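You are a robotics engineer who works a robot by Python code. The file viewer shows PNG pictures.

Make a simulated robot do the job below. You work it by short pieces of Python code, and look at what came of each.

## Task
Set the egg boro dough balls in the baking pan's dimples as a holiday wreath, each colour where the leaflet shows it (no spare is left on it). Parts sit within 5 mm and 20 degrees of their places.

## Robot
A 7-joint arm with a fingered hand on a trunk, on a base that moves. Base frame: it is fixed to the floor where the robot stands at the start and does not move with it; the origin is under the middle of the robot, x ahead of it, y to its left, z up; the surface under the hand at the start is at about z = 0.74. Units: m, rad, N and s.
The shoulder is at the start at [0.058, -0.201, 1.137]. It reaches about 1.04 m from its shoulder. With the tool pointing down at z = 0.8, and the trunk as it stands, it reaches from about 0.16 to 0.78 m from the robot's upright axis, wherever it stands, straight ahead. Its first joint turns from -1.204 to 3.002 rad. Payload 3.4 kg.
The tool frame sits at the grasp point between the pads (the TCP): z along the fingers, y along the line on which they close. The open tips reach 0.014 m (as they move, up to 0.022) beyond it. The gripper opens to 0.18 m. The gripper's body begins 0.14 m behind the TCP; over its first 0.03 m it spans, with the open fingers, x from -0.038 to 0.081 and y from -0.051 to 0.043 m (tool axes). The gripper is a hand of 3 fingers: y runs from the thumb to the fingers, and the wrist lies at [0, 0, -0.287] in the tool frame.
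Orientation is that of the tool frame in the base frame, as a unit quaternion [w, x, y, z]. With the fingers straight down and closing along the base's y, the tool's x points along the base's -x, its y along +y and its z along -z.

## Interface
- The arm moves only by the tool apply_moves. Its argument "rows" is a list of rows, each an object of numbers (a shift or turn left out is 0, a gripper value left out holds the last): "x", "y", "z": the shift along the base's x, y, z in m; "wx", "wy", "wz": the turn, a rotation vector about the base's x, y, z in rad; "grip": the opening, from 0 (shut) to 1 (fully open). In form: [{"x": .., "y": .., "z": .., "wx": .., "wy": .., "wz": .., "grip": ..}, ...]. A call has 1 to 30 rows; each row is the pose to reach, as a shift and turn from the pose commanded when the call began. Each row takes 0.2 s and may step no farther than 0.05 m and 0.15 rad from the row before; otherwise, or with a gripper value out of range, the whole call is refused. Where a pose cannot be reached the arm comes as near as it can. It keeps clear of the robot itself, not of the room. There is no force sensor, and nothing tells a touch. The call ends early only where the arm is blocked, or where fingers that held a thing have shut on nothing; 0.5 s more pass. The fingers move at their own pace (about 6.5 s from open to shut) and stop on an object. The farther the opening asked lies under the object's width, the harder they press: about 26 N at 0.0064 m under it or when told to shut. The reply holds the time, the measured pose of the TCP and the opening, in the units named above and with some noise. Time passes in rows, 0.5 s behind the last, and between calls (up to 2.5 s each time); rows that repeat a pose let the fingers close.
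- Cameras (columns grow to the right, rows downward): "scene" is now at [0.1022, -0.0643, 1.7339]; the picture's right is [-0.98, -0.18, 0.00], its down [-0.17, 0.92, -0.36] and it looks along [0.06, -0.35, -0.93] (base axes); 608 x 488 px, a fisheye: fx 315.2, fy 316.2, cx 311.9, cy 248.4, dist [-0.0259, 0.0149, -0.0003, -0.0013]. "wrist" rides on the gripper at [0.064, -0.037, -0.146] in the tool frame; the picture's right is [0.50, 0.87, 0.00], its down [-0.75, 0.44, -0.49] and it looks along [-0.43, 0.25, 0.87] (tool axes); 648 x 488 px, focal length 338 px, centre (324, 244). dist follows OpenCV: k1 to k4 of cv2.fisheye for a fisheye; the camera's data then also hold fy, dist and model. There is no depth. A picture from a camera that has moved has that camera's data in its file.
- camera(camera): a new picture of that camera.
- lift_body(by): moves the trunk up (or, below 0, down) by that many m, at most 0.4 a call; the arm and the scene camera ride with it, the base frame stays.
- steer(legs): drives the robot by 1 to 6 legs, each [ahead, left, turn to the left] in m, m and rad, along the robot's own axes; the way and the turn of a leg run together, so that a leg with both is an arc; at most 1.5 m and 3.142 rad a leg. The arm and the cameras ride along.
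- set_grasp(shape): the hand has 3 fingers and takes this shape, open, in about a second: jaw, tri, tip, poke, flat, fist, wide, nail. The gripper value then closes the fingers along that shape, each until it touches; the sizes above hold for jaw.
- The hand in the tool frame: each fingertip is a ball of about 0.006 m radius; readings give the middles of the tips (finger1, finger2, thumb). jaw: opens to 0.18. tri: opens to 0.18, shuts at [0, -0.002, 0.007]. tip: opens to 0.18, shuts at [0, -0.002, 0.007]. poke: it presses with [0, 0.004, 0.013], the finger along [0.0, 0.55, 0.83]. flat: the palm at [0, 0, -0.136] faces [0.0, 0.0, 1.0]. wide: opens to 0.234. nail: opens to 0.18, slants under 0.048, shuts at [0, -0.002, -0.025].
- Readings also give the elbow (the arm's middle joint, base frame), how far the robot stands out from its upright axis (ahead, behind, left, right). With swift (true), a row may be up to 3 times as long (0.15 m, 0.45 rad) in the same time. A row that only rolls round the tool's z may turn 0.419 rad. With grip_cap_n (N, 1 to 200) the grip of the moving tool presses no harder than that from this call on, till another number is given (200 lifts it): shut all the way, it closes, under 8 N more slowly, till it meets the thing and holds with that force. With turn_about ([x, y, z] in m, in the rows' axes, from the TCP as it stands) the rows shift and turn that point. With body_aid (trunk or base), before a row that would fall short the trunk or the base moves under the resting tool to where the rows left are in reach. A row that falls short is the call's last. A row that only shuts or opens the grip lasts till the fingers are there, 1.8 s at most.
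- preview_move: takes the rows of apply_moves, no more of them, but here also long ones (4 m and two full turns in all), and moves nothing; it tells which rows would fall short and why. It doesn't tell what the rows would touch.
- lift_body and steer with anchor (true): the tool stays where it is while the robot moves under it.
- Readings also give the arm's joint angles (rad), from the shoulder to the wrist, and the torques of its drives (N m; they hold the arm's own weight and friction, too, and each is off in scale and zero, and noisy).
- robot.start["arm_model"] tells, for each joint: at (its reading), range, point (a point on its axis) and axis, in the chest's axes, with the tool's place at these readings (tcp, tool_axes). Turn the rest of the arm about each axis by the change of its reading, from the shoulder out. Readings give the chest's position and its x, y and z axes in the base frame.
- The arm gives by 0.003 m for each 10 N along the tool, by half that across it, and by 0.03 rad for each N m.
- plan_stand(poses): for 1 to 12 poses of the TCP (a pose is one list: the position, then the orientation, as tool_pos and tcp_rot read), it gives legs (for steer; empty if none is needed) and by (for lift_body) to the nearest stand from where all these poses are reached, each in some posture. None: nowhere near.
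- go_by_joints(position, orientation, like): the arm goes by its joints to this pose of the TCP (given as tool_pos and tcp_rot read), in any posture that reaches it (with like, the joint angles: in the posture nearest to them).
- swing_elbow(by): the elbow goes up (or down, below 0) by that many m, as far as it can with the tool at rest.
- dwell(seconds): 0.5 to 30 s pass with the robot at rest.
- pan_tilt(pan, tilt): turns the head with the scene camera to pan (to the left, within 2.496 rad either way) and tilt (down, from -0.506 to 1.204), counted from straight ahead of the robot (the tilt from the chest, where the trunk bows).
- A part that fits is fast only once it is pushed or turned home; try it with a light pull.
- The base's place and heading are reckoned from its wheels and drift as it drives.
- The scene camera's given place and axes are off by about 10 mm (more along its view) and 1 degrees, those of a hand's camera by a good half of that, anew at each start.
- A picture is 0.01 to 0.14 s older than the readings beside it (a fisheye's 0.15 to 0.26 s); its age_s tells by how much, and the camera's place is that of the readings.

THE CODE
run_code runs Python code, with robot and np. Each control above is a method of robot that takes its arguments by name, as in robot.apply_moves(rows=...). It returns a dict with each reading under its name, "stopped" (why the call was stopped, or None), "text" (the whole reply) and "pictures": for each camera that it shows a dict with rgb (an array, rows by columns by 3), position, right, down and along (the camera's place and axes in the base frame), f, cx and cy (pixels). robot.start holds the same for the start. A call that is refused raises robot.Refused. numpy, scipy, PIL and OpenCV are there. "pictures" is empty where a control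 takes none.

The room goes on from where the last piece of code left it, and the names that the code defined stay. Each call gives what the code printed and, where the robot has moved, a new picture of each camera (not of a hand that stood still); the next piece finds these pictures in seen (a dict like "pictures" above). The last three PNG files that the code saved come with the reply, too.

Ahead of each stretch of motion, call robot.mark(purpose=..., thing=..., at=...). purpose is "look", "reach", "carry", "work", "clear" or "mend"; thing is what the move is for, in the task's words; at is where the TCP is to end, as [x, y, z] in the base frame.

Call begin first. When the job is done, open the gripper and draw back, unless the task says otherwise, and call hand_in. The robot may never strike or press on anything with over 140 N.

Request:
begin()

```text
The code runs in /workdir/runs/start0.
t: 0.0
tool_pos: [0.5203, 0.0631, 0.9982]
tcp_rot: [-0.001, 0.001, 1.0, 0.001]
opening: 0.1798
shape: jaw
fingertips: [[0.0831, 0.0488, 0.0062], [-0.0823, 0.0488, 0.0073], [0.0003, -0.0954, 0.0067]]
joint angles: [1.653, 0.229, -1.115, 1.862, 1.655, -2.012, 0.07]
joint torques: [18.63, -1.85, 12.37, 1.07, -0.95, -0.13, 0.15]
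elbow: [0.4395, -0.2582, 1.1378]
trunk travel left (down, up): [-0.246, 0.297]
robot x, y, heading: [-0.0012, -0.0025, -0.0]
stands out: [0.613, 0.256, 0.238, 0.332]
chest position: [0.0427, -0.0024, 1.1404]
chest axes: [[0.9911, 0.0003, -0.1329], [0.0, 1.0, 0.0022], [0.1329, -0.0022, 0.9911]]
head pan, tilt: [-1.393, 1.201]
at 0 s; pictures: scene, wrist
```

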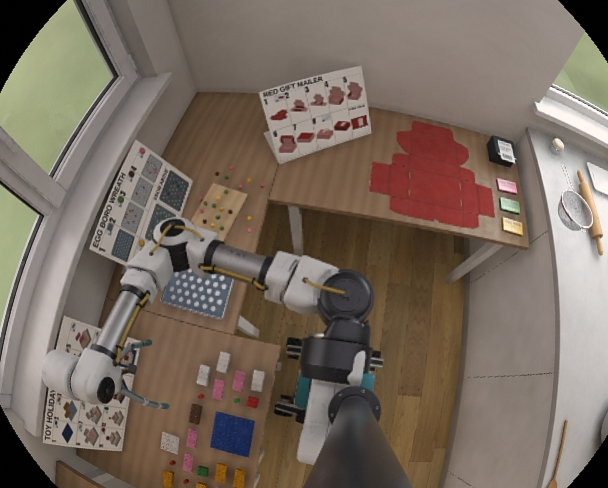

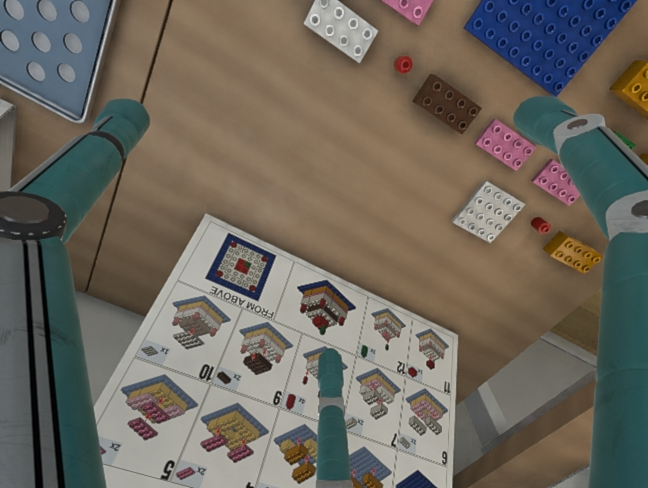

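```python
import cv2, json
from PIL import Image
s=robot.start
print({k:(v if k!='pictures' else None) for k,v in s.items() if k!='text'})
for c,p in s['pictures'].items():
    print(c,{k:v for k,v in p.items() if k!='rgb'})
im=s['pictures']['scene']['rgb']
Image.fromarray(im[120:340,70:300]).resize((230*5,220*5),Image.LANCZOS).save('a.png')
print([m for m in dir(robot) if not m.startswith('_')])
```

```text
{'stopped': None, 't': 0.0, 'tool_pos': [0.5203, 0.0631, 0.9982], 'tcp_rot': [-0.001, 0.001, 1.0, 0.001], 'opening': 0.1798, 'shape': 'jaw', 'fingertips': [[0.0831, 0.0488, 0.0062], [-0.0823, 0.0488, 0.0073], [0.0003, -0.0954, 0.0067]], 'joint angles': [1.653, 0.229, -1.115, 1.862, 1.655, -2.012, 0.07], 'joint torques': [18.63, -1.85, 12.37, 1.07, -0.95, -0.13, 0.15], 'elbow': [0.4395, -0.2582, 1.1378], 'trunk travel left (down, up)': [-0.246, 0.297], 'robot x, y, heading': [-0.0012, -0.0025, -0.0], 'stands out': [0.613, 0.256, 0.238, 0.332], 'chest position': [0.0427, -0.0024, 1.1404], 'chest axes': [[0.9911, 0.0003, -0.1329], [0.0, 1.0, 0.0022], [0.1329, -0.0022, 0.9911]], 'head pan, tilt': [-1.393, 1.201], 'pictures': None, 'arm_model': {'at': [1.65195, 0.22899, -1.11474, 1.86244, 1.65492, -2.01167, 0.06999], 'range': [[-1.15192, 2.96706], [-0.40143, 2.56563], [-2.56563, 2.56563], [0.03491, 2.51327], [-2.86234, 2.86234], [-2.00713, 2.00713], [-3.00197, 3.00197]], 'point': [[0.0153, -0.1235, 0.0004], [0.0153, -0.1985, 0.0006], [0.1273, -0.2247, 0.0102], [0.394, -0.2578, 0.0473], [0.4117, -0.154, 0.1008], [0.4483, 0.0689, 0.2091], [0.4557, 0.0687, 0.1546]], 'axis': [[-0.0003, -1.0, 0.0022], [0.0851, -0.0022, -0.9964], [0.9703, -0.2271, 0.0834], [-0.1762, -0.427, 0.8869], [-0.1202, 0.9036, 0.4111], [0.9883, 0.0699, 0.1353], [0.1359, -0.0035, -0.9907]], 'slides': [False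, False, False, False, False, False, False], 'tcp': [0.4873, 0.0679, -0.0755], 'tool_axes': [[-0.9907, 0.0, -0.1359], [0.0005, 1.0, -0.0034], [0.1359, -0.0035, -0.9907]]}}
scene {'position': array([ 0.1022, -0.0643,  1.7339]), 'right': array([-0.9841, -0.1775,  0.0036]), 'down': array([-0.1669,  0.918 , -0.3597]), 'along': array([ 0.0605, -0.3546, -0.9331]), 'f': 315.2, 'cx': 311.9, 'cy': 248.4, 'fy': 316.2, 'dist': array([-0.0259,  0.0149, -0.0003, -0.0013]), 'model': 'fisheye', 'age_s': 0.226}
wrist {'position': array([0.4568, 0.0266, 1.142 ]), 'right': array([-5.012e-01,  8.653e-01,  4.000e-04]), 'down': array([0.7527, 0.4357, 0.4934]), 'along': array([ 0.4268,  0.2476, -0.8697]), 'f': 338.1, 'cx': 324.0, 'cy': 244.0, 'age_s': 0.018}
['Refused', 'start']
at 0 s; pictures: a.png
```

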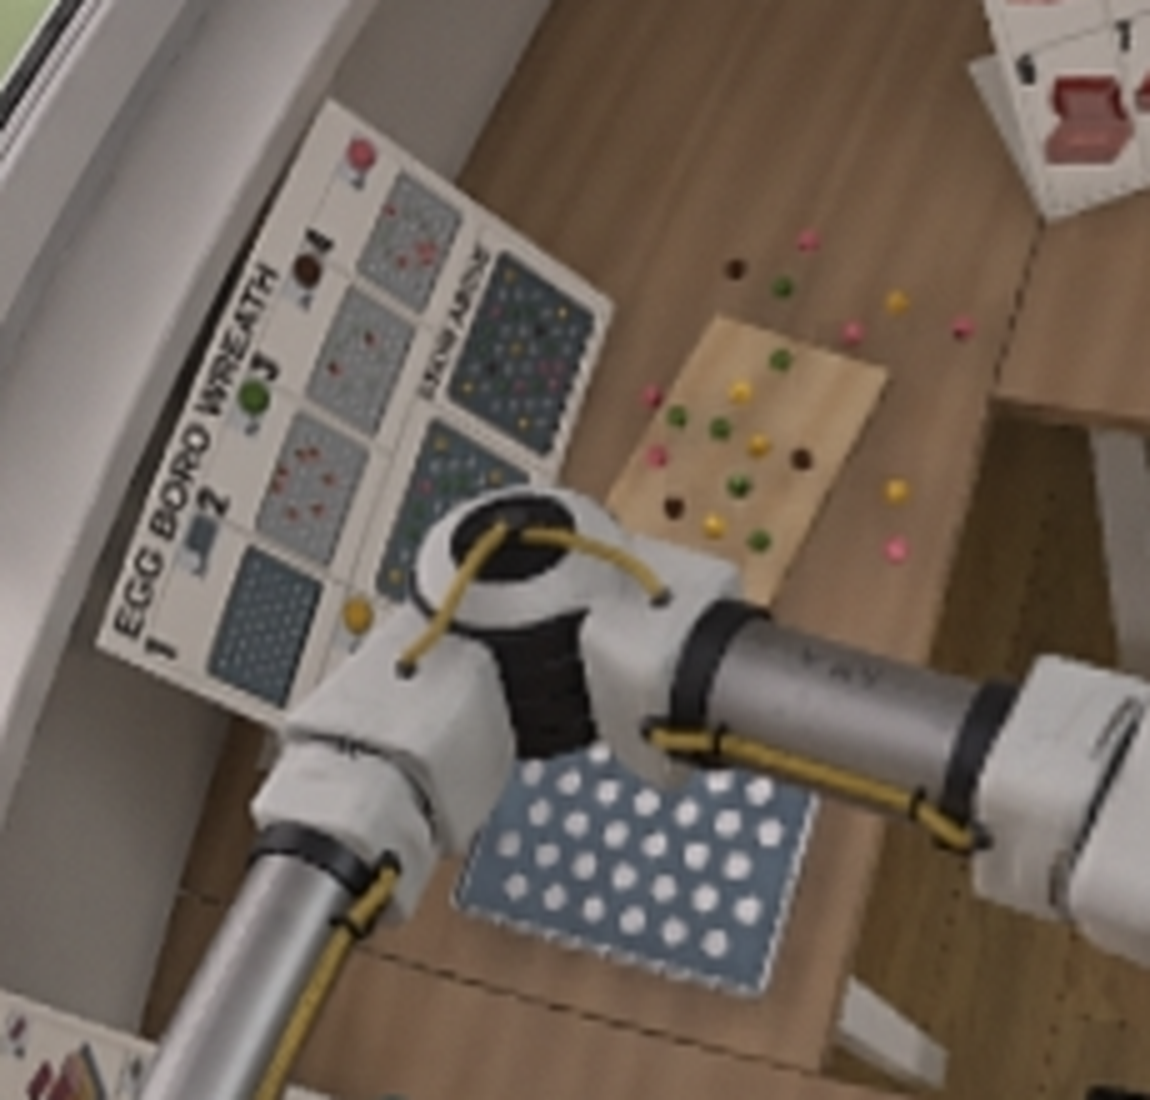

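```python
from scipy.spatial.transform import Rotation as Rot
def camR(p): return np.array([p['right'],p['down'],p['along']]).T
def proj(p,P):
    P=np.atleast_2d(np.asarray(P,float)); c=(P-p['position'])@camR(p)
    if p.get('model')=='fisheye':
        r=np.hypot(c[:,0],c[:,1]); th=np.arctan2(r,c[:,2]); k=p['dist']
        td=th*(1+k[0]*th**2+k[1]*th**4+k[2]*th**6+k[3]*th**8)
        sc=td/np.maximum(r,1e-9)
        return np.c_[p['f']*c[:,0]*sc+p['cx'],p['fy']*c[:,1]*sc+p['cy']]
    z=np.where(c[:,2]>1e-3,c[:,2],np.nan)
    return np.c_[p['f']*c[:,0]/z+p['cx'],p['f']*c[:,1]/z+p['cy']]
def rays(p,uv):
    uv=np.atleast_2d(np.asarray(uv,float))
    if p.get('model')=='fisheye':
        x=(uv[:,0]-p['cx'])/p['f']; y=(uv[:,1]-p['cy'])/p['fy']; td=np.hypot(x,y); th=td.copy(); k=p['dist']
        for _ in range(20): th=td/(1+k[0]*th**2+k[1]*th**4+k[2]*th**6+k[3]*th**8)
        d=np.c_[x/np.maximum(td,1e-9)*np.sin(th),y/np.maximum(td,1e-9)*np.sin(th),np.cos(th)]
    else:
        d=np.c_[(uv[:,0]-p['cx'])/p['f'],(uv[:,1]-p['cy'])/p['f'],np.ones(len(uv))]
    d=d@camR(p).T
    return d/np.linalg.norm(d,axis=1)[:,None]
def unproj(p,uv,z):
    d=rays(p,uv); t=(z-p['position'][2])/d[:,2]
    return p['position']+d*t[:,None]
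def ortho(p,x0,x1,y0,y1,z,res=0.001,grid=0.1):
    # up = +x, left = +y
    xs=np.arange(x1,x0,-res); ys=np.arange(y1,y0,-res)
    X,Y=np.meshgrid(xs,ys,indexing='ij')
    uv=proj(p,np.c_[X.ravel(),Y.ravel(),np.full(X.size,z)])
    uv=np.nan_to_num(uv,nan=-10).astype(np.float32)
    o=cv2.remap(p['rgb'],uv[:,0].reshape(X.shape),uv[:,1].reshape(X.shape),cv2.INTER_CUBIC)
    if grid:
        for x in np.arange(np.ceil(x0/grid)*grid,x1,grid):
            r=int((x1-x)/res); cv2.line(o,(0,r),(12,r),(255,255,0),1); cv2.putText(o,'%.2f'%x,(14,r+4),0,0.45,(255,255,0),1)
            for y in np.arange(np.ceil(y0/grid)*grid,y1,grid):
                cv2.drawMarker(o,(int((y1-y)/res),r),(0,255,255),cv2.MARKER_CROSS,6,1)
        for y in np.arange(np.ceil(y0/grid)*grid,y1,grid):
            c=int((y1-y)/res); cv2.putText(o,'%.2f'%y,(c-20,14),0,0.45,(255,255,0),1)
    return o
S0=s['pictures']['scene']; W0=s['pictures']['wrist']
Image.fromarray(ortho(S0,-0.6,1.0,-1.3,0.5,0.74,0.0016)).save('a.png')
Image.fromarray(ortho(S0,0.15,0.85,-0.9,0.0,0.74,0.0008)).save('b.png')
```

```text
at 0 s; pictures: a.png, b.png
```

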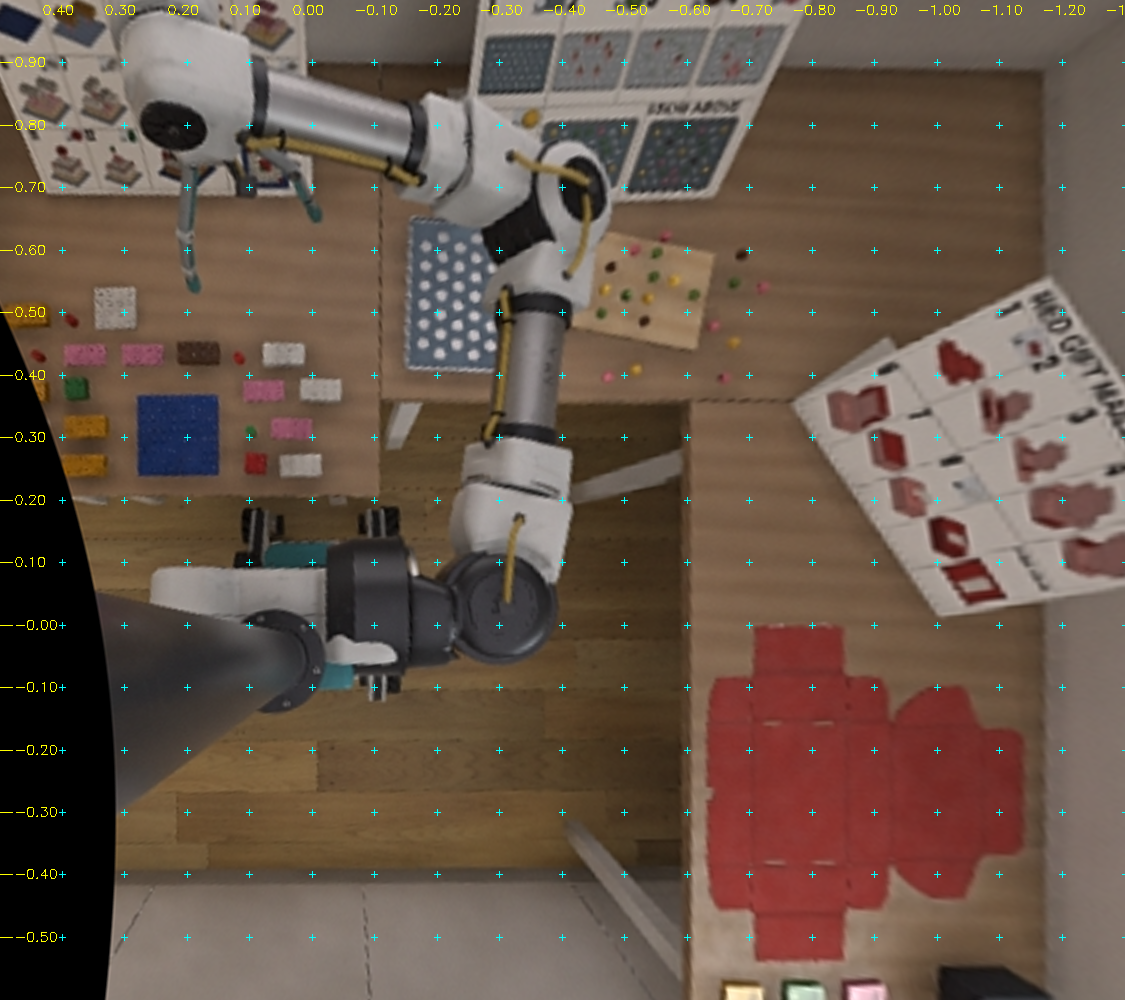

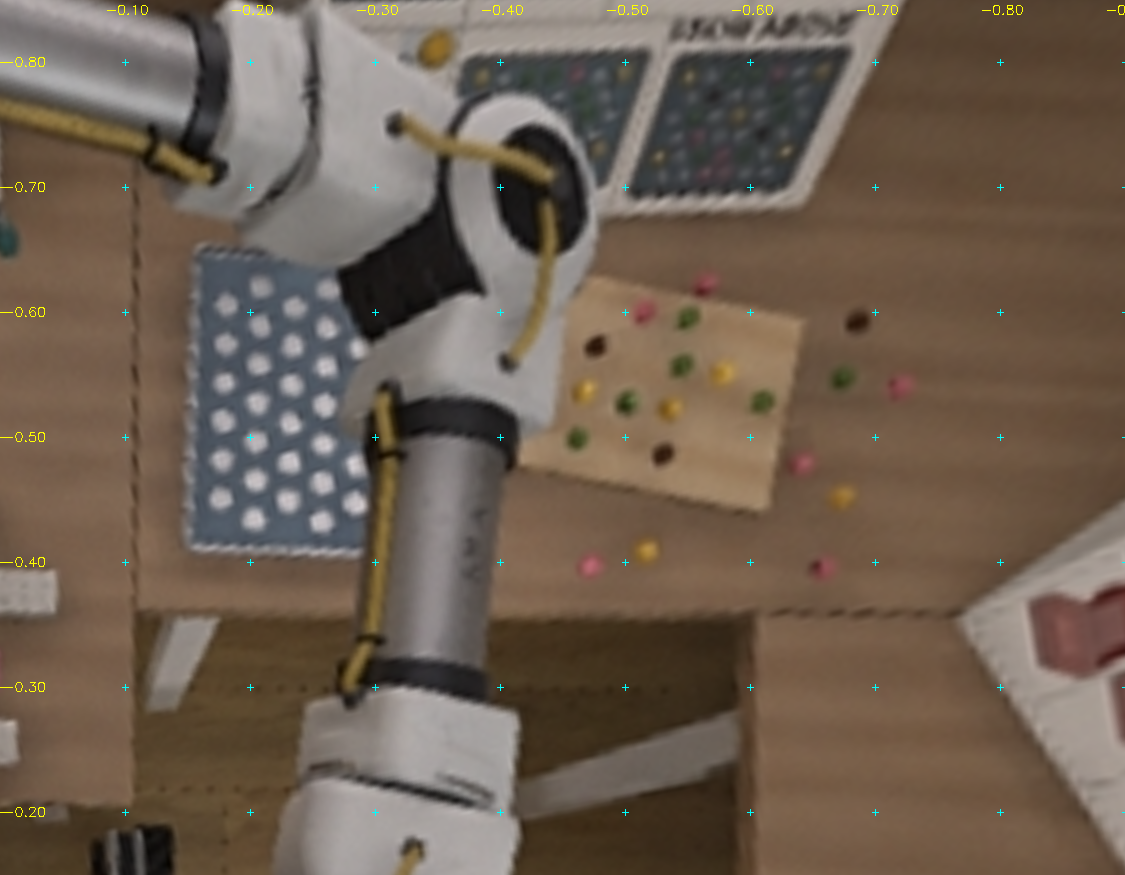

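```python
p0=np.array(s['tool_pos'])
def rowsto(pts): return [dict(x=float(p[0]-p0[0]),y=float(p[1]-p0[1]),z=float(p[2]-p0[2])) for p in pts]
r=robot.preview_move(rows=rowsto([(0.47,-0.3,0.93),(0.47,-0.55,0.90),(0.55,-0.67,0.75),(0.55,-0.67,0.82),(0.6,-0.69,0.75),(0.54,-0.72,0.75),(0.62,-0.56,0.75),(0.39,-0.66,0.75),(0.39,-0.47,0.75),(0.43,-0.2,0.76),(0.62,-0.2,0.76)]))
print(r['text'])
print(robot.plan_stand(poses=[[0.6,-0.69,0.75,0,0,1,0],[0.54,-0.72,0.75,0,0,1,0],[0.62,-0.2,0.76,0,0,1,0],[0.43,-0.2,0.76,0,0,1,0],[0.39,-0.47,0.75,0,0,1,0]])['text'])
Image.fromarray(W0['rgb']).resize((1296,976),Image.LANCZOS).save('a.png')
def toolT(r):
    q=r['tcp_rot']; return Rot.from_quat([q[1],q[2],q[3],q[0]]).as_matrix(), np.array(r['tool_pos'])
R,t=toolT(s)
print(proj(W0,np.array(s['fingertips'])@R.T+t))
print((W0['position']-t)@R, R.T@camR(W0))
```

```text
every row is in reach
fingertips at the last pose, as now bent (base frame): [[0.536, -0.151, 0.753], [0.702, -0.151, 0.753], [0.619, -0.295, 0.753]]
legs: [[0.075, -0.075, 0.0]]
by: -0.1
[[521.77489161 122.70147135]
 [324.79224689 357.82464319]
 [129.22809381 119.97294362]]
[ 0.06371471 -0.03633967 -0.14374562] [[ 0.50292766 -0.75083868 -0.42804472]
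 [ 0.86429394  0.43819097  0.24671581]
 [ 0.00233372 -0.49402965  0.86933947]]
at 0 s; pictures: scene, wrist, a.png
```

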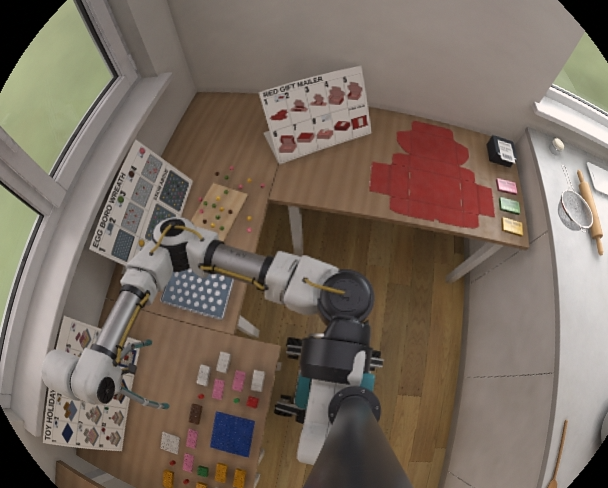

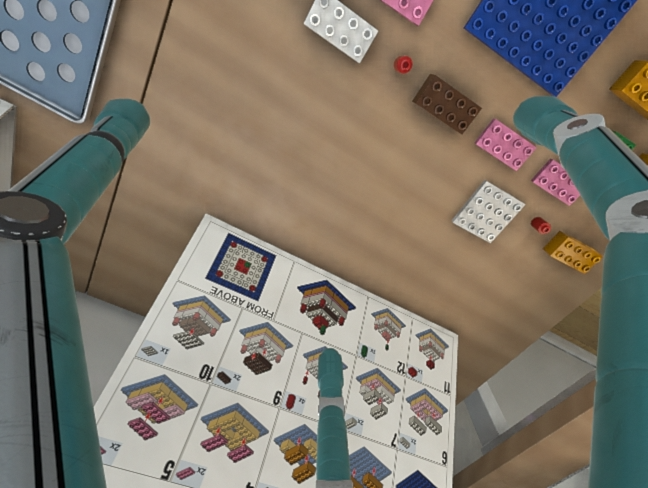

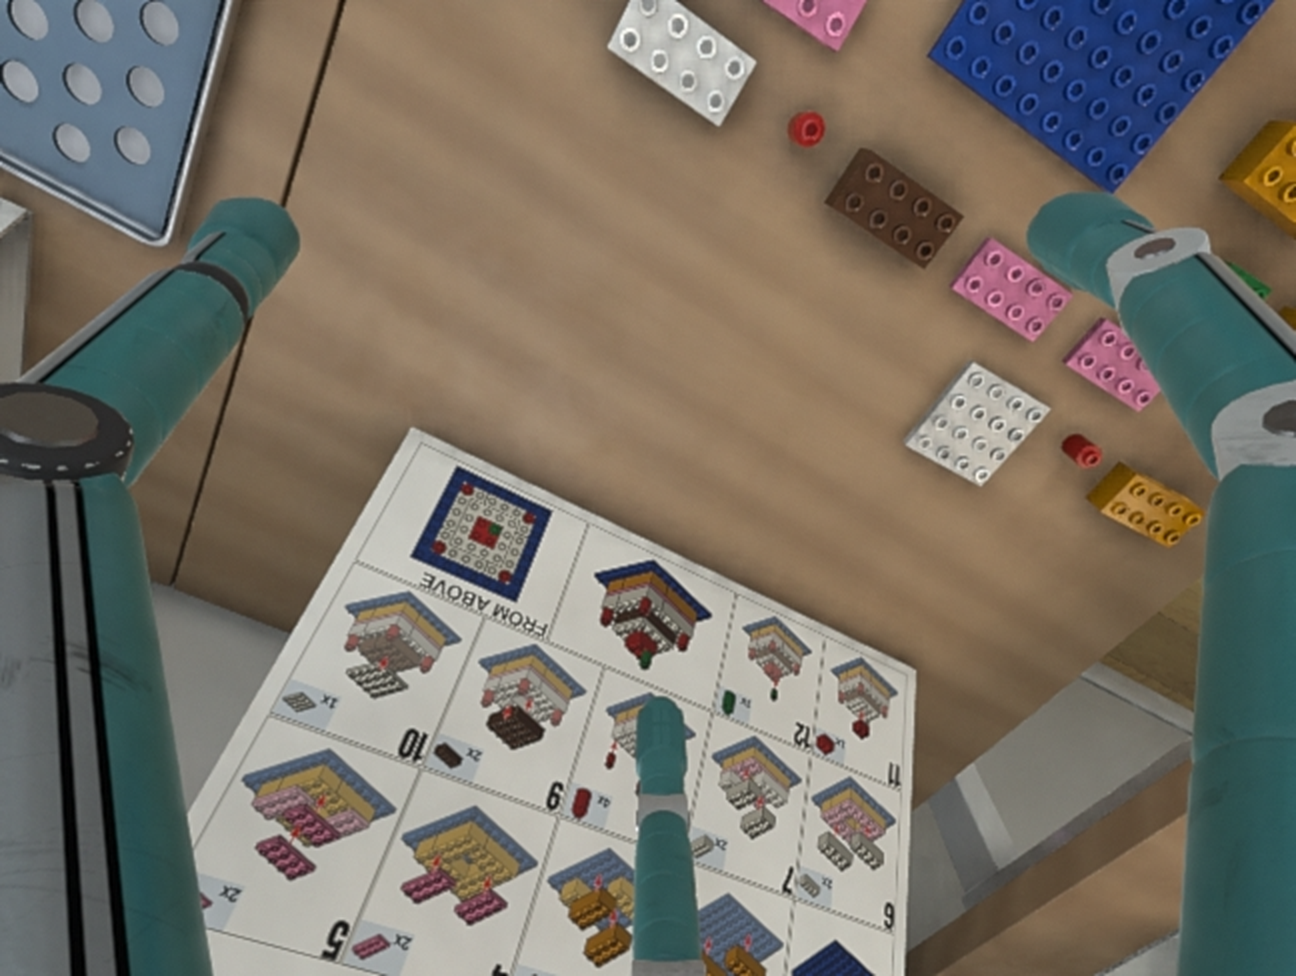

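```python
cmd=np.array([0.52,0.063,0.998]); cmd_yaw=0.0; LOG=[]; PICS=[]
def smooth(n): 
    u=np.arange(1,n+1)/n; return (1-np.cos(np.pi*u))/2
def send(pts,grips=None,yaws=None,tag='',**kw):
    global cmd,cmd_yaw
    rows=[]
    for i,p in enumerate(pts):
        d=np.asarray(p,float)-cmd; row=dict(x=float(d[0]),y=float(d[1]),z=float(d[2]))
        if yaws is not None: row['wz']=float(yaws[i]-cmd_yaw)
        if grips is not None:
            g=grips if np.isscalar(grips) else grips[i]
            if g is not None: row['grip']=float(g)
        rows.append(row)
    r=robot.apply_moves(rows=rows,**kw)
    cmd=np.array(pts[-1],float)
    if yaws is not None: cmd_yaw=float(yaws[-1])
    r['cmd']=cmd.copy(); r['tag']=tag; LOG.append(r)
    if r['stopped']: print('STOPPED',r['stopped'])
    return r
def line(b,n):
    return [cmd+(np.asarray(b,float)-cmd)*u for u in smooth(n)]
def brief(r): print('t',r['t'],'pos',r['tool_pos'],'q',r['tcp_rot'],'open',r['opening'],'elbow',r['elbow'],'J',r['joint angles'],'tips',r['fingertips'])
robot.mark(purpose='reach',thing='green dough ball',at=[0.49,-0.30,0.94])
r1=send(line([0.49,-0.30,0.94],13),grips=0.9,tag='overpan')
print(r1['text']); print(r1['pictures'].keys())
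Image.fromarray(r1['pictures']['wrist']['rgb']).resize((1296,976),Image.LANCZOS).save('a.png')
```

```text
t: 3.9
tool_pos: [0.4889, -0.298, 0.9386]
tcp_rot: [-0.001, 0.001, 1.0, 0.001]
opening: 0.1627
shape: jaw
fingertips: [[0.0767, 0.0431, 0.0084], [-0.0758, 0.0435, 0.0074], [0.0004, -0.0876, 0.0064]]
joint angles: [1.745, 1.19, -1.344, 2.229, 1.749, -1.775, -0.513]
joint torques: [13.74, -3.32, 13.06, -1.3, -0.99, -0.18, 0.26]
elbow: [0.2311, -0.5464, 1.1502]
joints allow a turn about the tool's z of: [3.491, -2.443]
trunk travel left (down, up): [-0.246, 0.297]
robot x, y, heading: [-0.0012, -0.0025, -0.0]
stands out: [0.577, 0.256, 0.238, 0.627]
chest position: [0.0414, -0.0061, 1.1407]
chest axes: [[0.9913, 0.0006, -0.1318], [0.0, 1.0, 0.0051], [0.1318, -0.0051, 0.9913]]
head pan, tilt: [-1.393, 1.201]
dict_keys([])
Traceback (most recent call last):
  File "code4", line 27, in <module>
    Image.fromarray(r1['pictures']['wrist']['rgb']).resize((1296,976),Image.LANCZOS).save('a.png')
                    ~~~~~~~~~~~~~~^^^^^^^^^
KeyError: 'wrist'
at 4 s; pictures: scene, wrist
```

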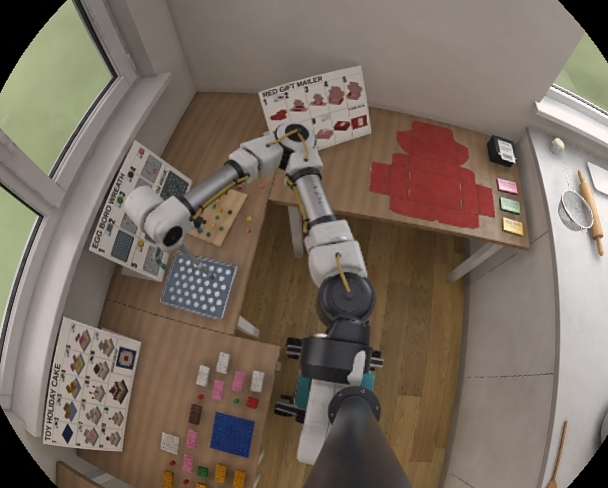

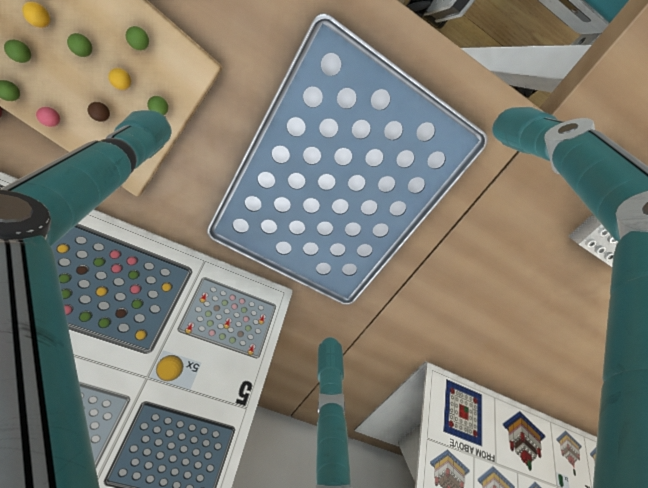

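```python
def snap(cam='wrist',n=1,tag=''):
    rs=[robot.camera(camera=cam) for _ in range(n)]
    ps=[r['pictures'][cam] for r in rs]
    p=dict(ps[-1]); p['rgb']=np.mean([q['rgb'] for q in ps],0).round().astype(np.uint8)
    for k in ('position','right','down','along'): p[k]=np.mean([q[k] for q in ps],0)
    p['rs']=[{k:v for k,v in r.items() if k!='pictures'} for r in rs]; p['cmd']=cmd.copy(); p['tag']=tag; p['cam']=cam; p['yaw']=cmd_yaw
    p['poss']=np.array([q['position'] for q in ps])
    PICS.append(p); return p
A=snap('wrist',3,'overpan'); SA=snap('scene',1,'overpan')
print(A['rs'][0]); print(A['poss'], seen['wrist']['position']); print([r.get('t') for r in A['rs']])
Image.fromarray(A['rgb']).resize((1296,976),Image.LANCZOS).save('a.png')
Image.fromarray(ortho(A,0.35,0.75,-0.6,-0.1,0.745,0.0005,0.05)).save('b.png')
Image.fromarray(ortho(SA,0.3,0.8,-0.8,-0.1,0.745,0.0007,0.05)).save('c.png')
```

```text
{'stopped': None, 'text': 'taken', 'taken': ''}
[[ 0.4253 -0.3364  1.0831]
 [ 0.4253 -0.3364  1.0831]
 [ 0.4253 -0.3364  1.0831]] [ 0.4253 -0.3364  1.0831]
[None, None, None]
at 4 s; pictures: a.png, b.png, c.png
```

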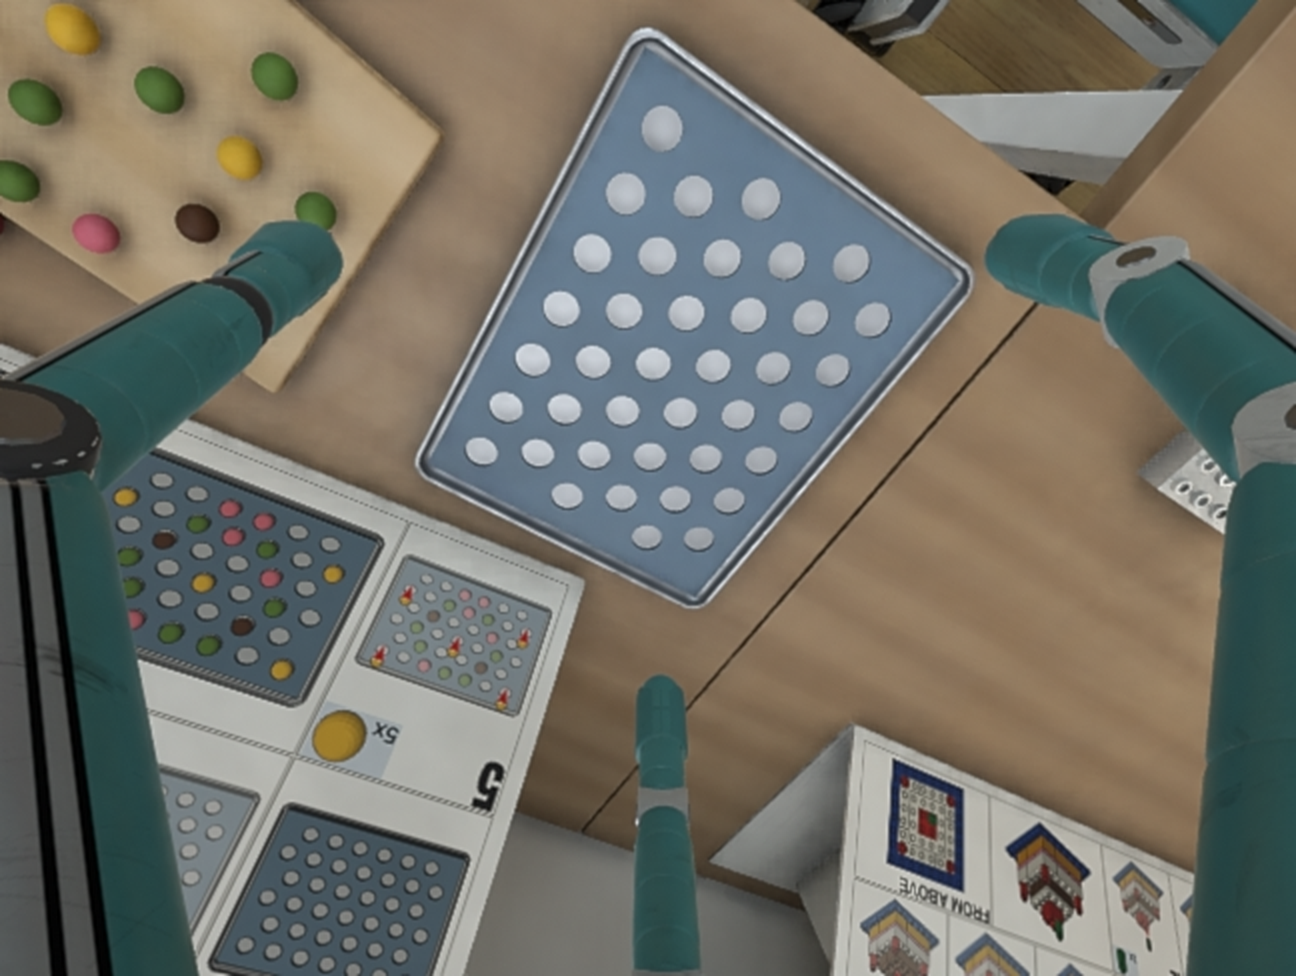

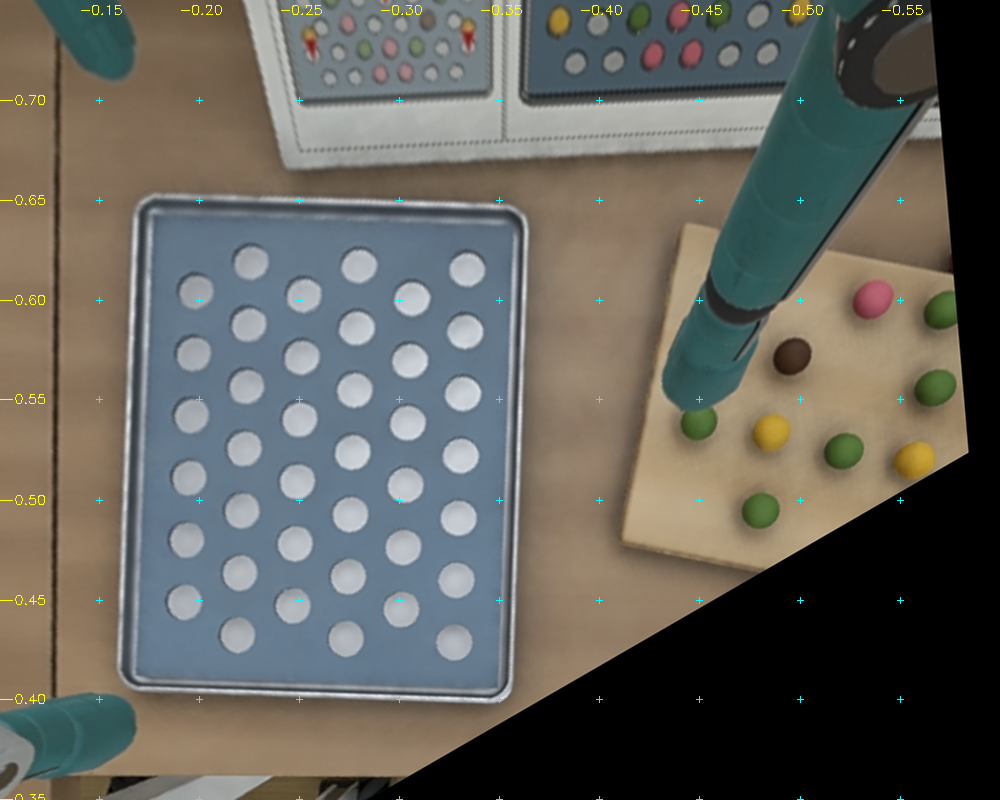

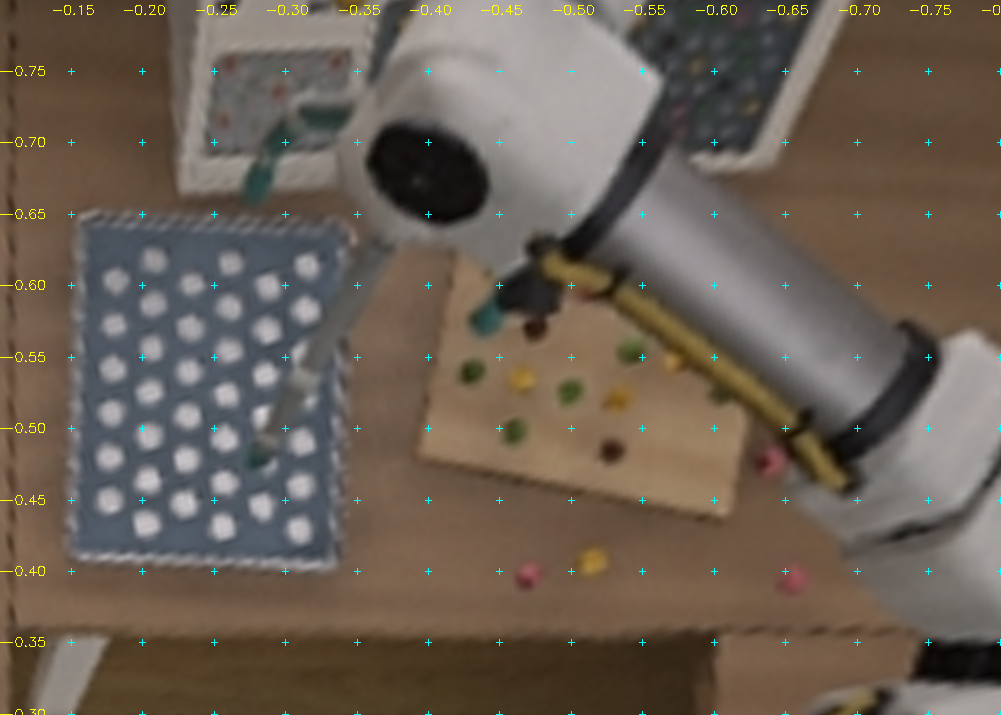

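```python
robot.mark(purpose='reach',thing='green dough ball',at=[0.50,-0.60,0.91])
r2=send(line([0.50,-0.60,0.91],11),grips=0.65,tag='overboard'); brief(r2)
B=snap('wrist',3,'overboard')
Image.fromarray(B['rgb']).resize((1296,976),Image.LANCZOS).save('a.png')
Image.fromarray(ortho(B,0.35,0.75,-0.85,-0.35,0.755,0.0005,0.05)).save('b.png')
```

```text
t 6.5 pos [0.4982, -0.6, 0.9112] q [-0.001, 0.001, 1.0, 0.001] open 0.1172 elbow [0.1311, -0.5829, 1.1435] J [1.637, 1.459, -1.332, 1.698, 1.583, -1.747, -1.332] tips [[0.0559, 0.0332, 0.0068], [-0.0564, 0.0333, 0.0062], [0.0, -0.0651, 0.0077]]
at 7 s; pictures: scene, wrist, a.png, b.png
```

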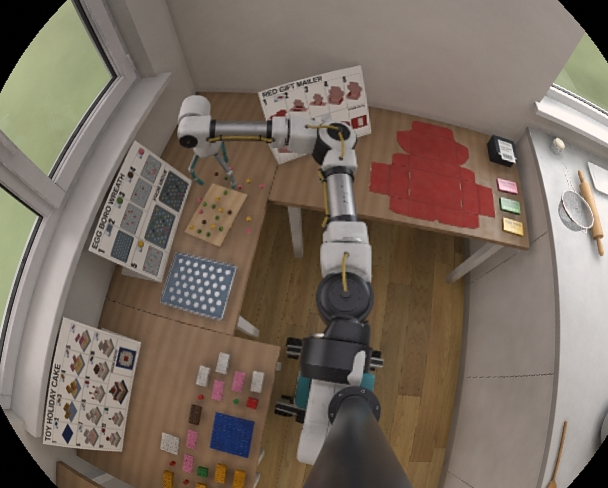

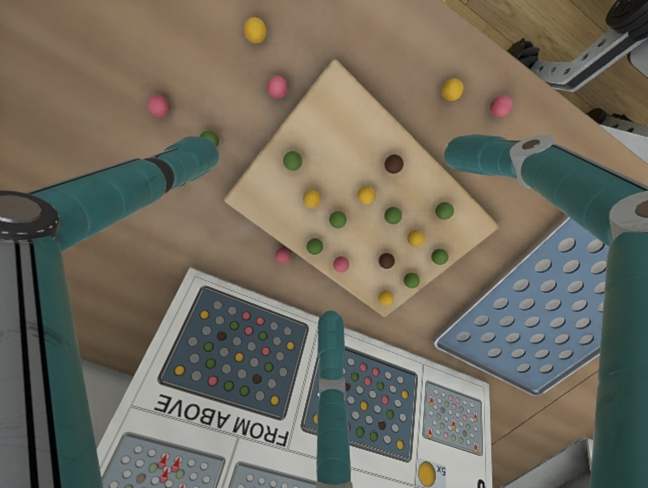

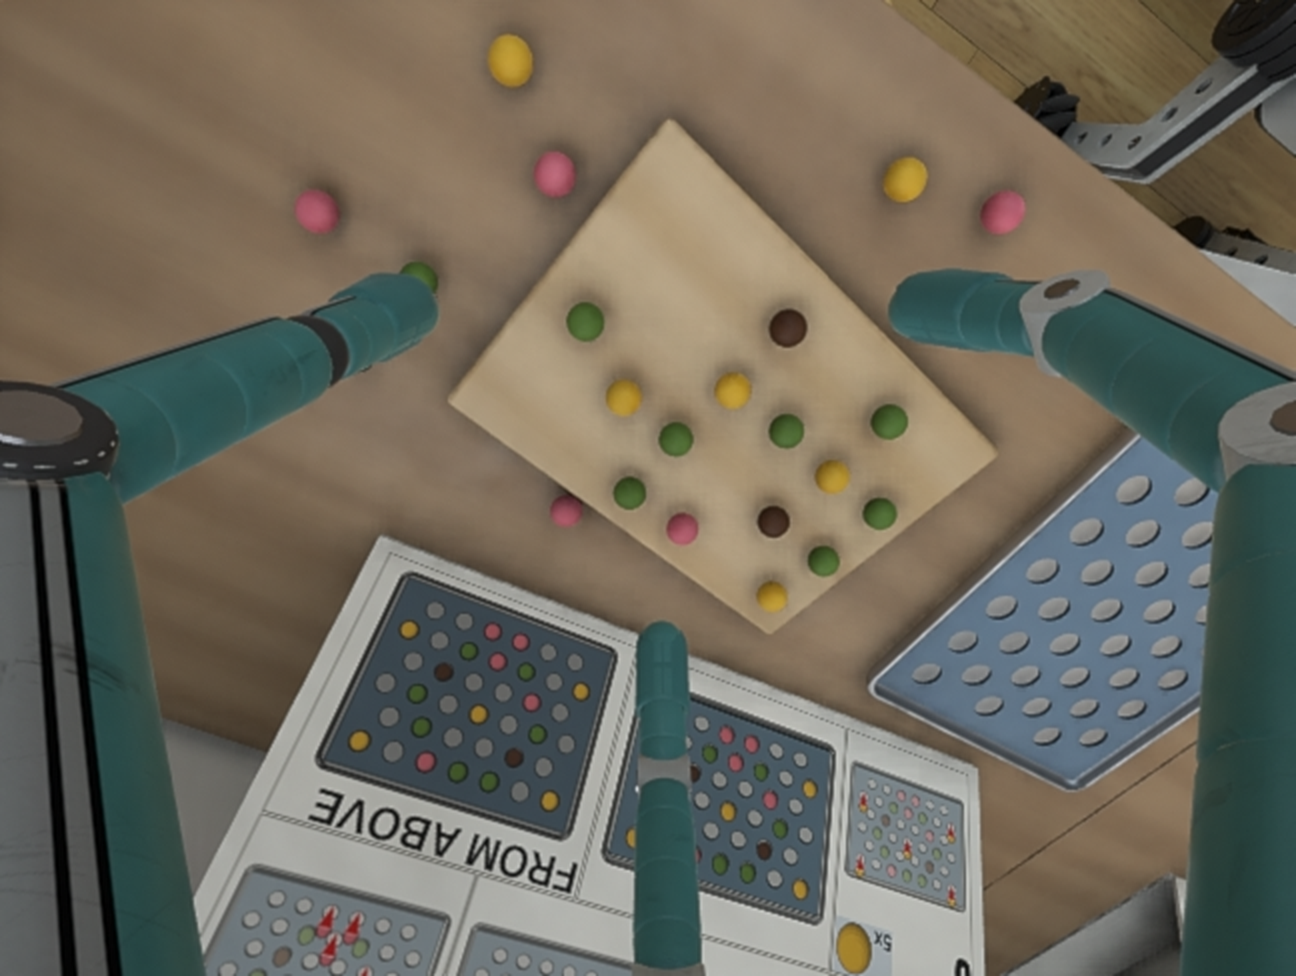

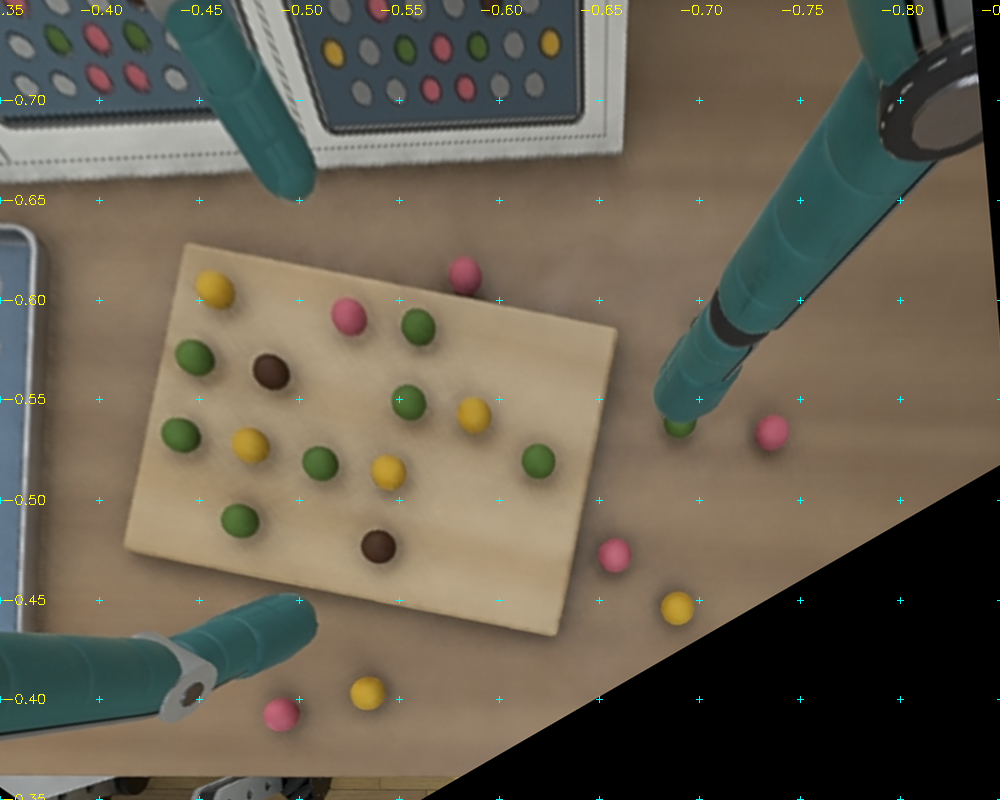

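```python
# leaflet upright: top row 7 (yellow at both ends), row 4 has yellow at both ends
src=np.float32([[549,801],[359,741],[409,629],[581,691]])/2-0.25
k=100; h=k*0.866
dst=np.float32([[200,200],[200+6*k,200],[200+6*k,200+4*h],[200,200+4*h]])
H=cv2.getPerspectiveTransform(src,dst)
Image.fromarray(cv2.warpPerspective(B['rgb'],H,(1000,800),flags=cv2.INTER_CUBIC)).save('a.png')
SB=snap('scene',4,'overboard')
src=np.float32([[90,249],[136,140],[193,181],[163,283]])
H=cv2.getPerspectiveTransform(src,np.float32([[20,20],[1220,20],[1220,900],[20,900]]))
Image.fromarray(cv2.warpPerspective(SB['rgb'],H,(1240,920),flags=cv2.INTER_CUBIC)).save('b.png')
Image.fromarray(ortho(SB,0.3,0.8,-0.85,-0.1,0.745,0.0007,0.05)).save('c.png')
```

```text
at 7 s; pictures: a.png, b.png, c.png
```

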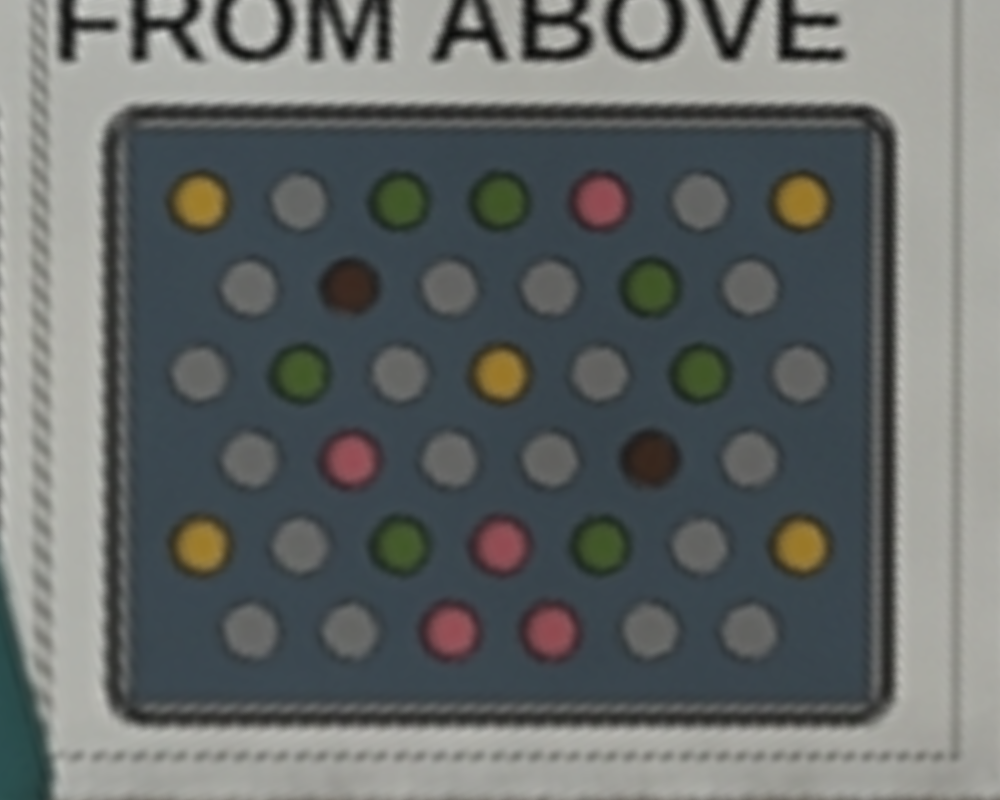

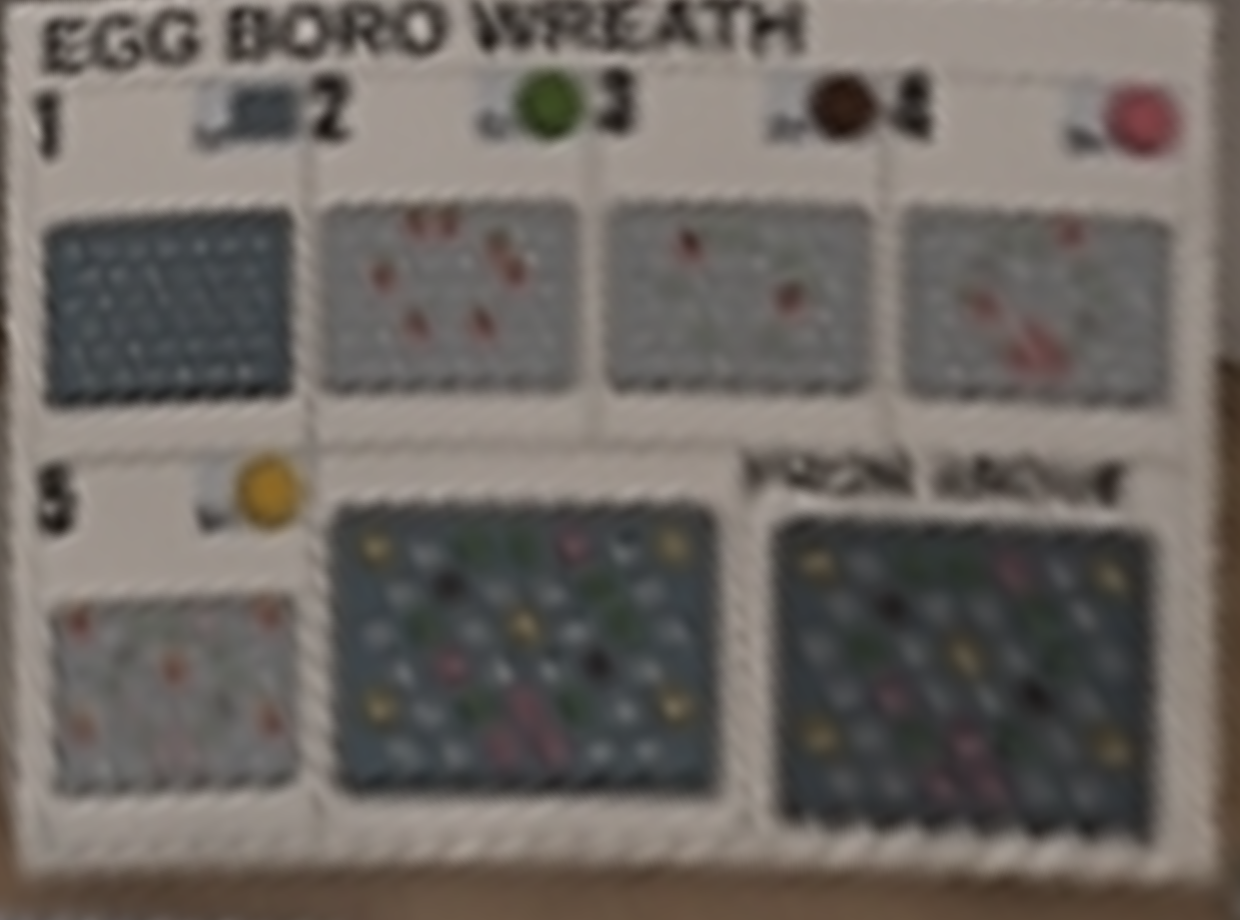

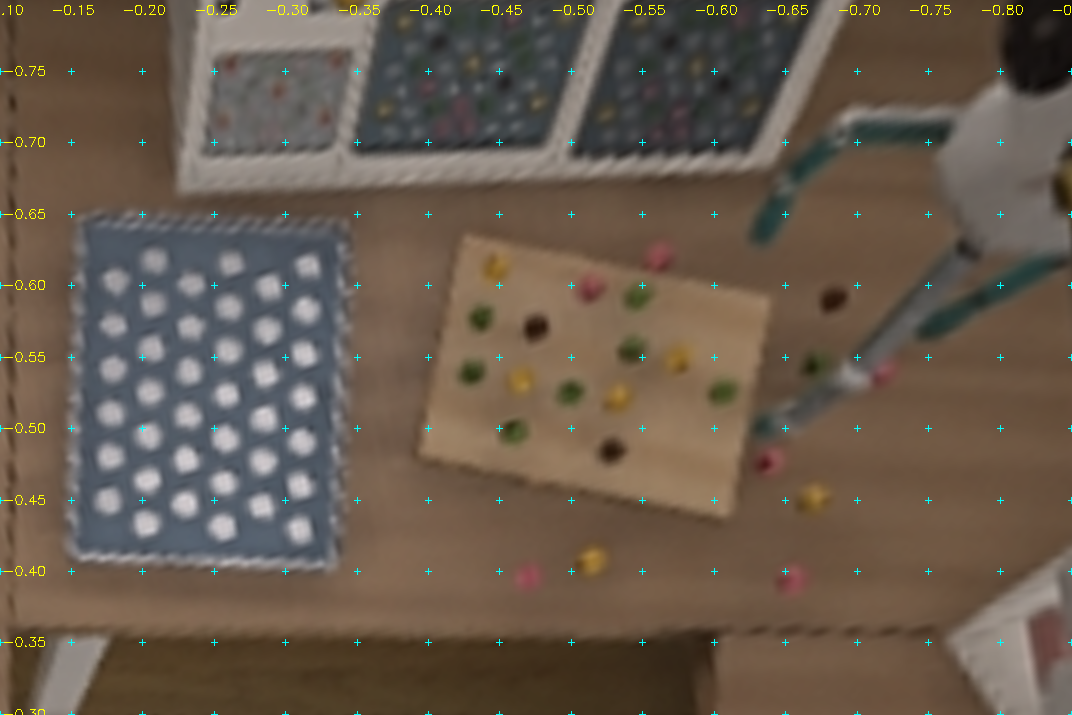

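```python
from scipy.optimize import least_squares
from scipy import ndimage as ndi
PAT=["Y.GGP.Y",".B..G.",".G.Y.G.",".P..B.","Y.GPG.Y","..PP.."]
CELLS=[(r,c) for r in range(6) for c in range(len(PAT[r]))]
def lattice(par,cells=CELLS):
    x0,y0,z0,a,pitch=par
    L=np.array([[-(c+0.5*(r%2)-3)*pitch,(r-2)*pitch*np.sqrt(3)/2] for r,c in cells])
    Rz=np.array([[np.cos(a),-np.sin(a)],[np.sin(a),np.cos(a)]])
    return np.c_[L@Rz.T+[x0,y0],np.full(len(L),z0)]
def dimples(p):
    im=p['rgb'].astype(float); R_,G_,B_=im[...,0],im[...,1],im[...,2]
    blue=(B_-R_)/(B_+R_+1)
    bm=(blue>0.10)&(B_>G_+5)
    filled=ndi.binary_fill_holes(bm); holes=filled&~bm
    lab,n=ndi.label(holes); out=[]
    for i in range(1,n+1):
        m=lab==i; a=m.sum()
        if a<50 or a>3500: continue
        if abs(np.median(blue[m]))>0.06 or np.median(G_[m])<90 or abs(np.median((G_-R_)[m]))>15: continue
        ys,xs=np.nonzero(m); cov=np.cov(xs,ys); 
        if abs(a/(4*np.pi*np.sqrt(np.linalg.det(cov)))-1)>0.04: continue
        out.append((xs.mean(),ys.mean(),a))
    return np.array(out)
def show(p,pts,name,sc=2,crop=None,rad=None):
    im=cv2.resize(p['rgb'],None,fx=sc,fy=sc,interpolation=cv2.INTER_CUBIC)
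    for i,q in enumerate(pts):
        if not np.all(np.isfinite(q[:2])): continue
        c=(int(round((q[0]+.5)*sc-.5)),int(round((q[1]+.5)*sc-.5)))
        cv2.drawMarker(im,c,(255,0,0),cv2.MARKER_CROSS,8,1)
        if rad is not None: cv2.circle(im,c,int(round(rad[i]*sc)),(255,255,0),1)
    if crop: im=im[crop[1]*sc:crop[3]*sc,crop[0]*sc:crop[2]*sc]
    if name: Image.fromarray(im).save(name)
    return im
DA,DB,D0=dimples(A),dimples(B),dimples(W0); print(len(DA),len(DB),len(D0))
show(A,DA,'a.png',4,(200,0,500,310))
tiles=[]
for p,r in ((W0,s),(A,r1),(B,r2)):
    R,t=toolT(r); P=np.array(r['fingertips'])@R.T+t; uv=proj(p,P); print(uv.round(1).tolist(), ((p['position']-t)@R).round(4))
    rad=338*0.006/((P-p['position'])@p['along'])
    tiles.append(np.hstack([show(p,uv,None,5,(int(u)-40,int(v)-32,int(u)+40,int(v)+32),rad) for u,v in uv]))
Image.fromarray(np.vstack(tiles)).save('b.png')
```

```text
89 58 4
[[521.8, 122.7], [324.8, 357.8], [129.2, 120.0]] [ 0.0637 -0.0363 -0.1437]
[[500.3, 131.5], [325.3, 350.0], [152.1, 133.2]] [ 0.0638 -0.0382 -0.1444]
[[449.8, 163.3], [324.2, 326.9], [197.4, 160.7]] [ 0.0649 -0.0374 -0.1426]
at 7 s; pictures: a.png, b.png
```

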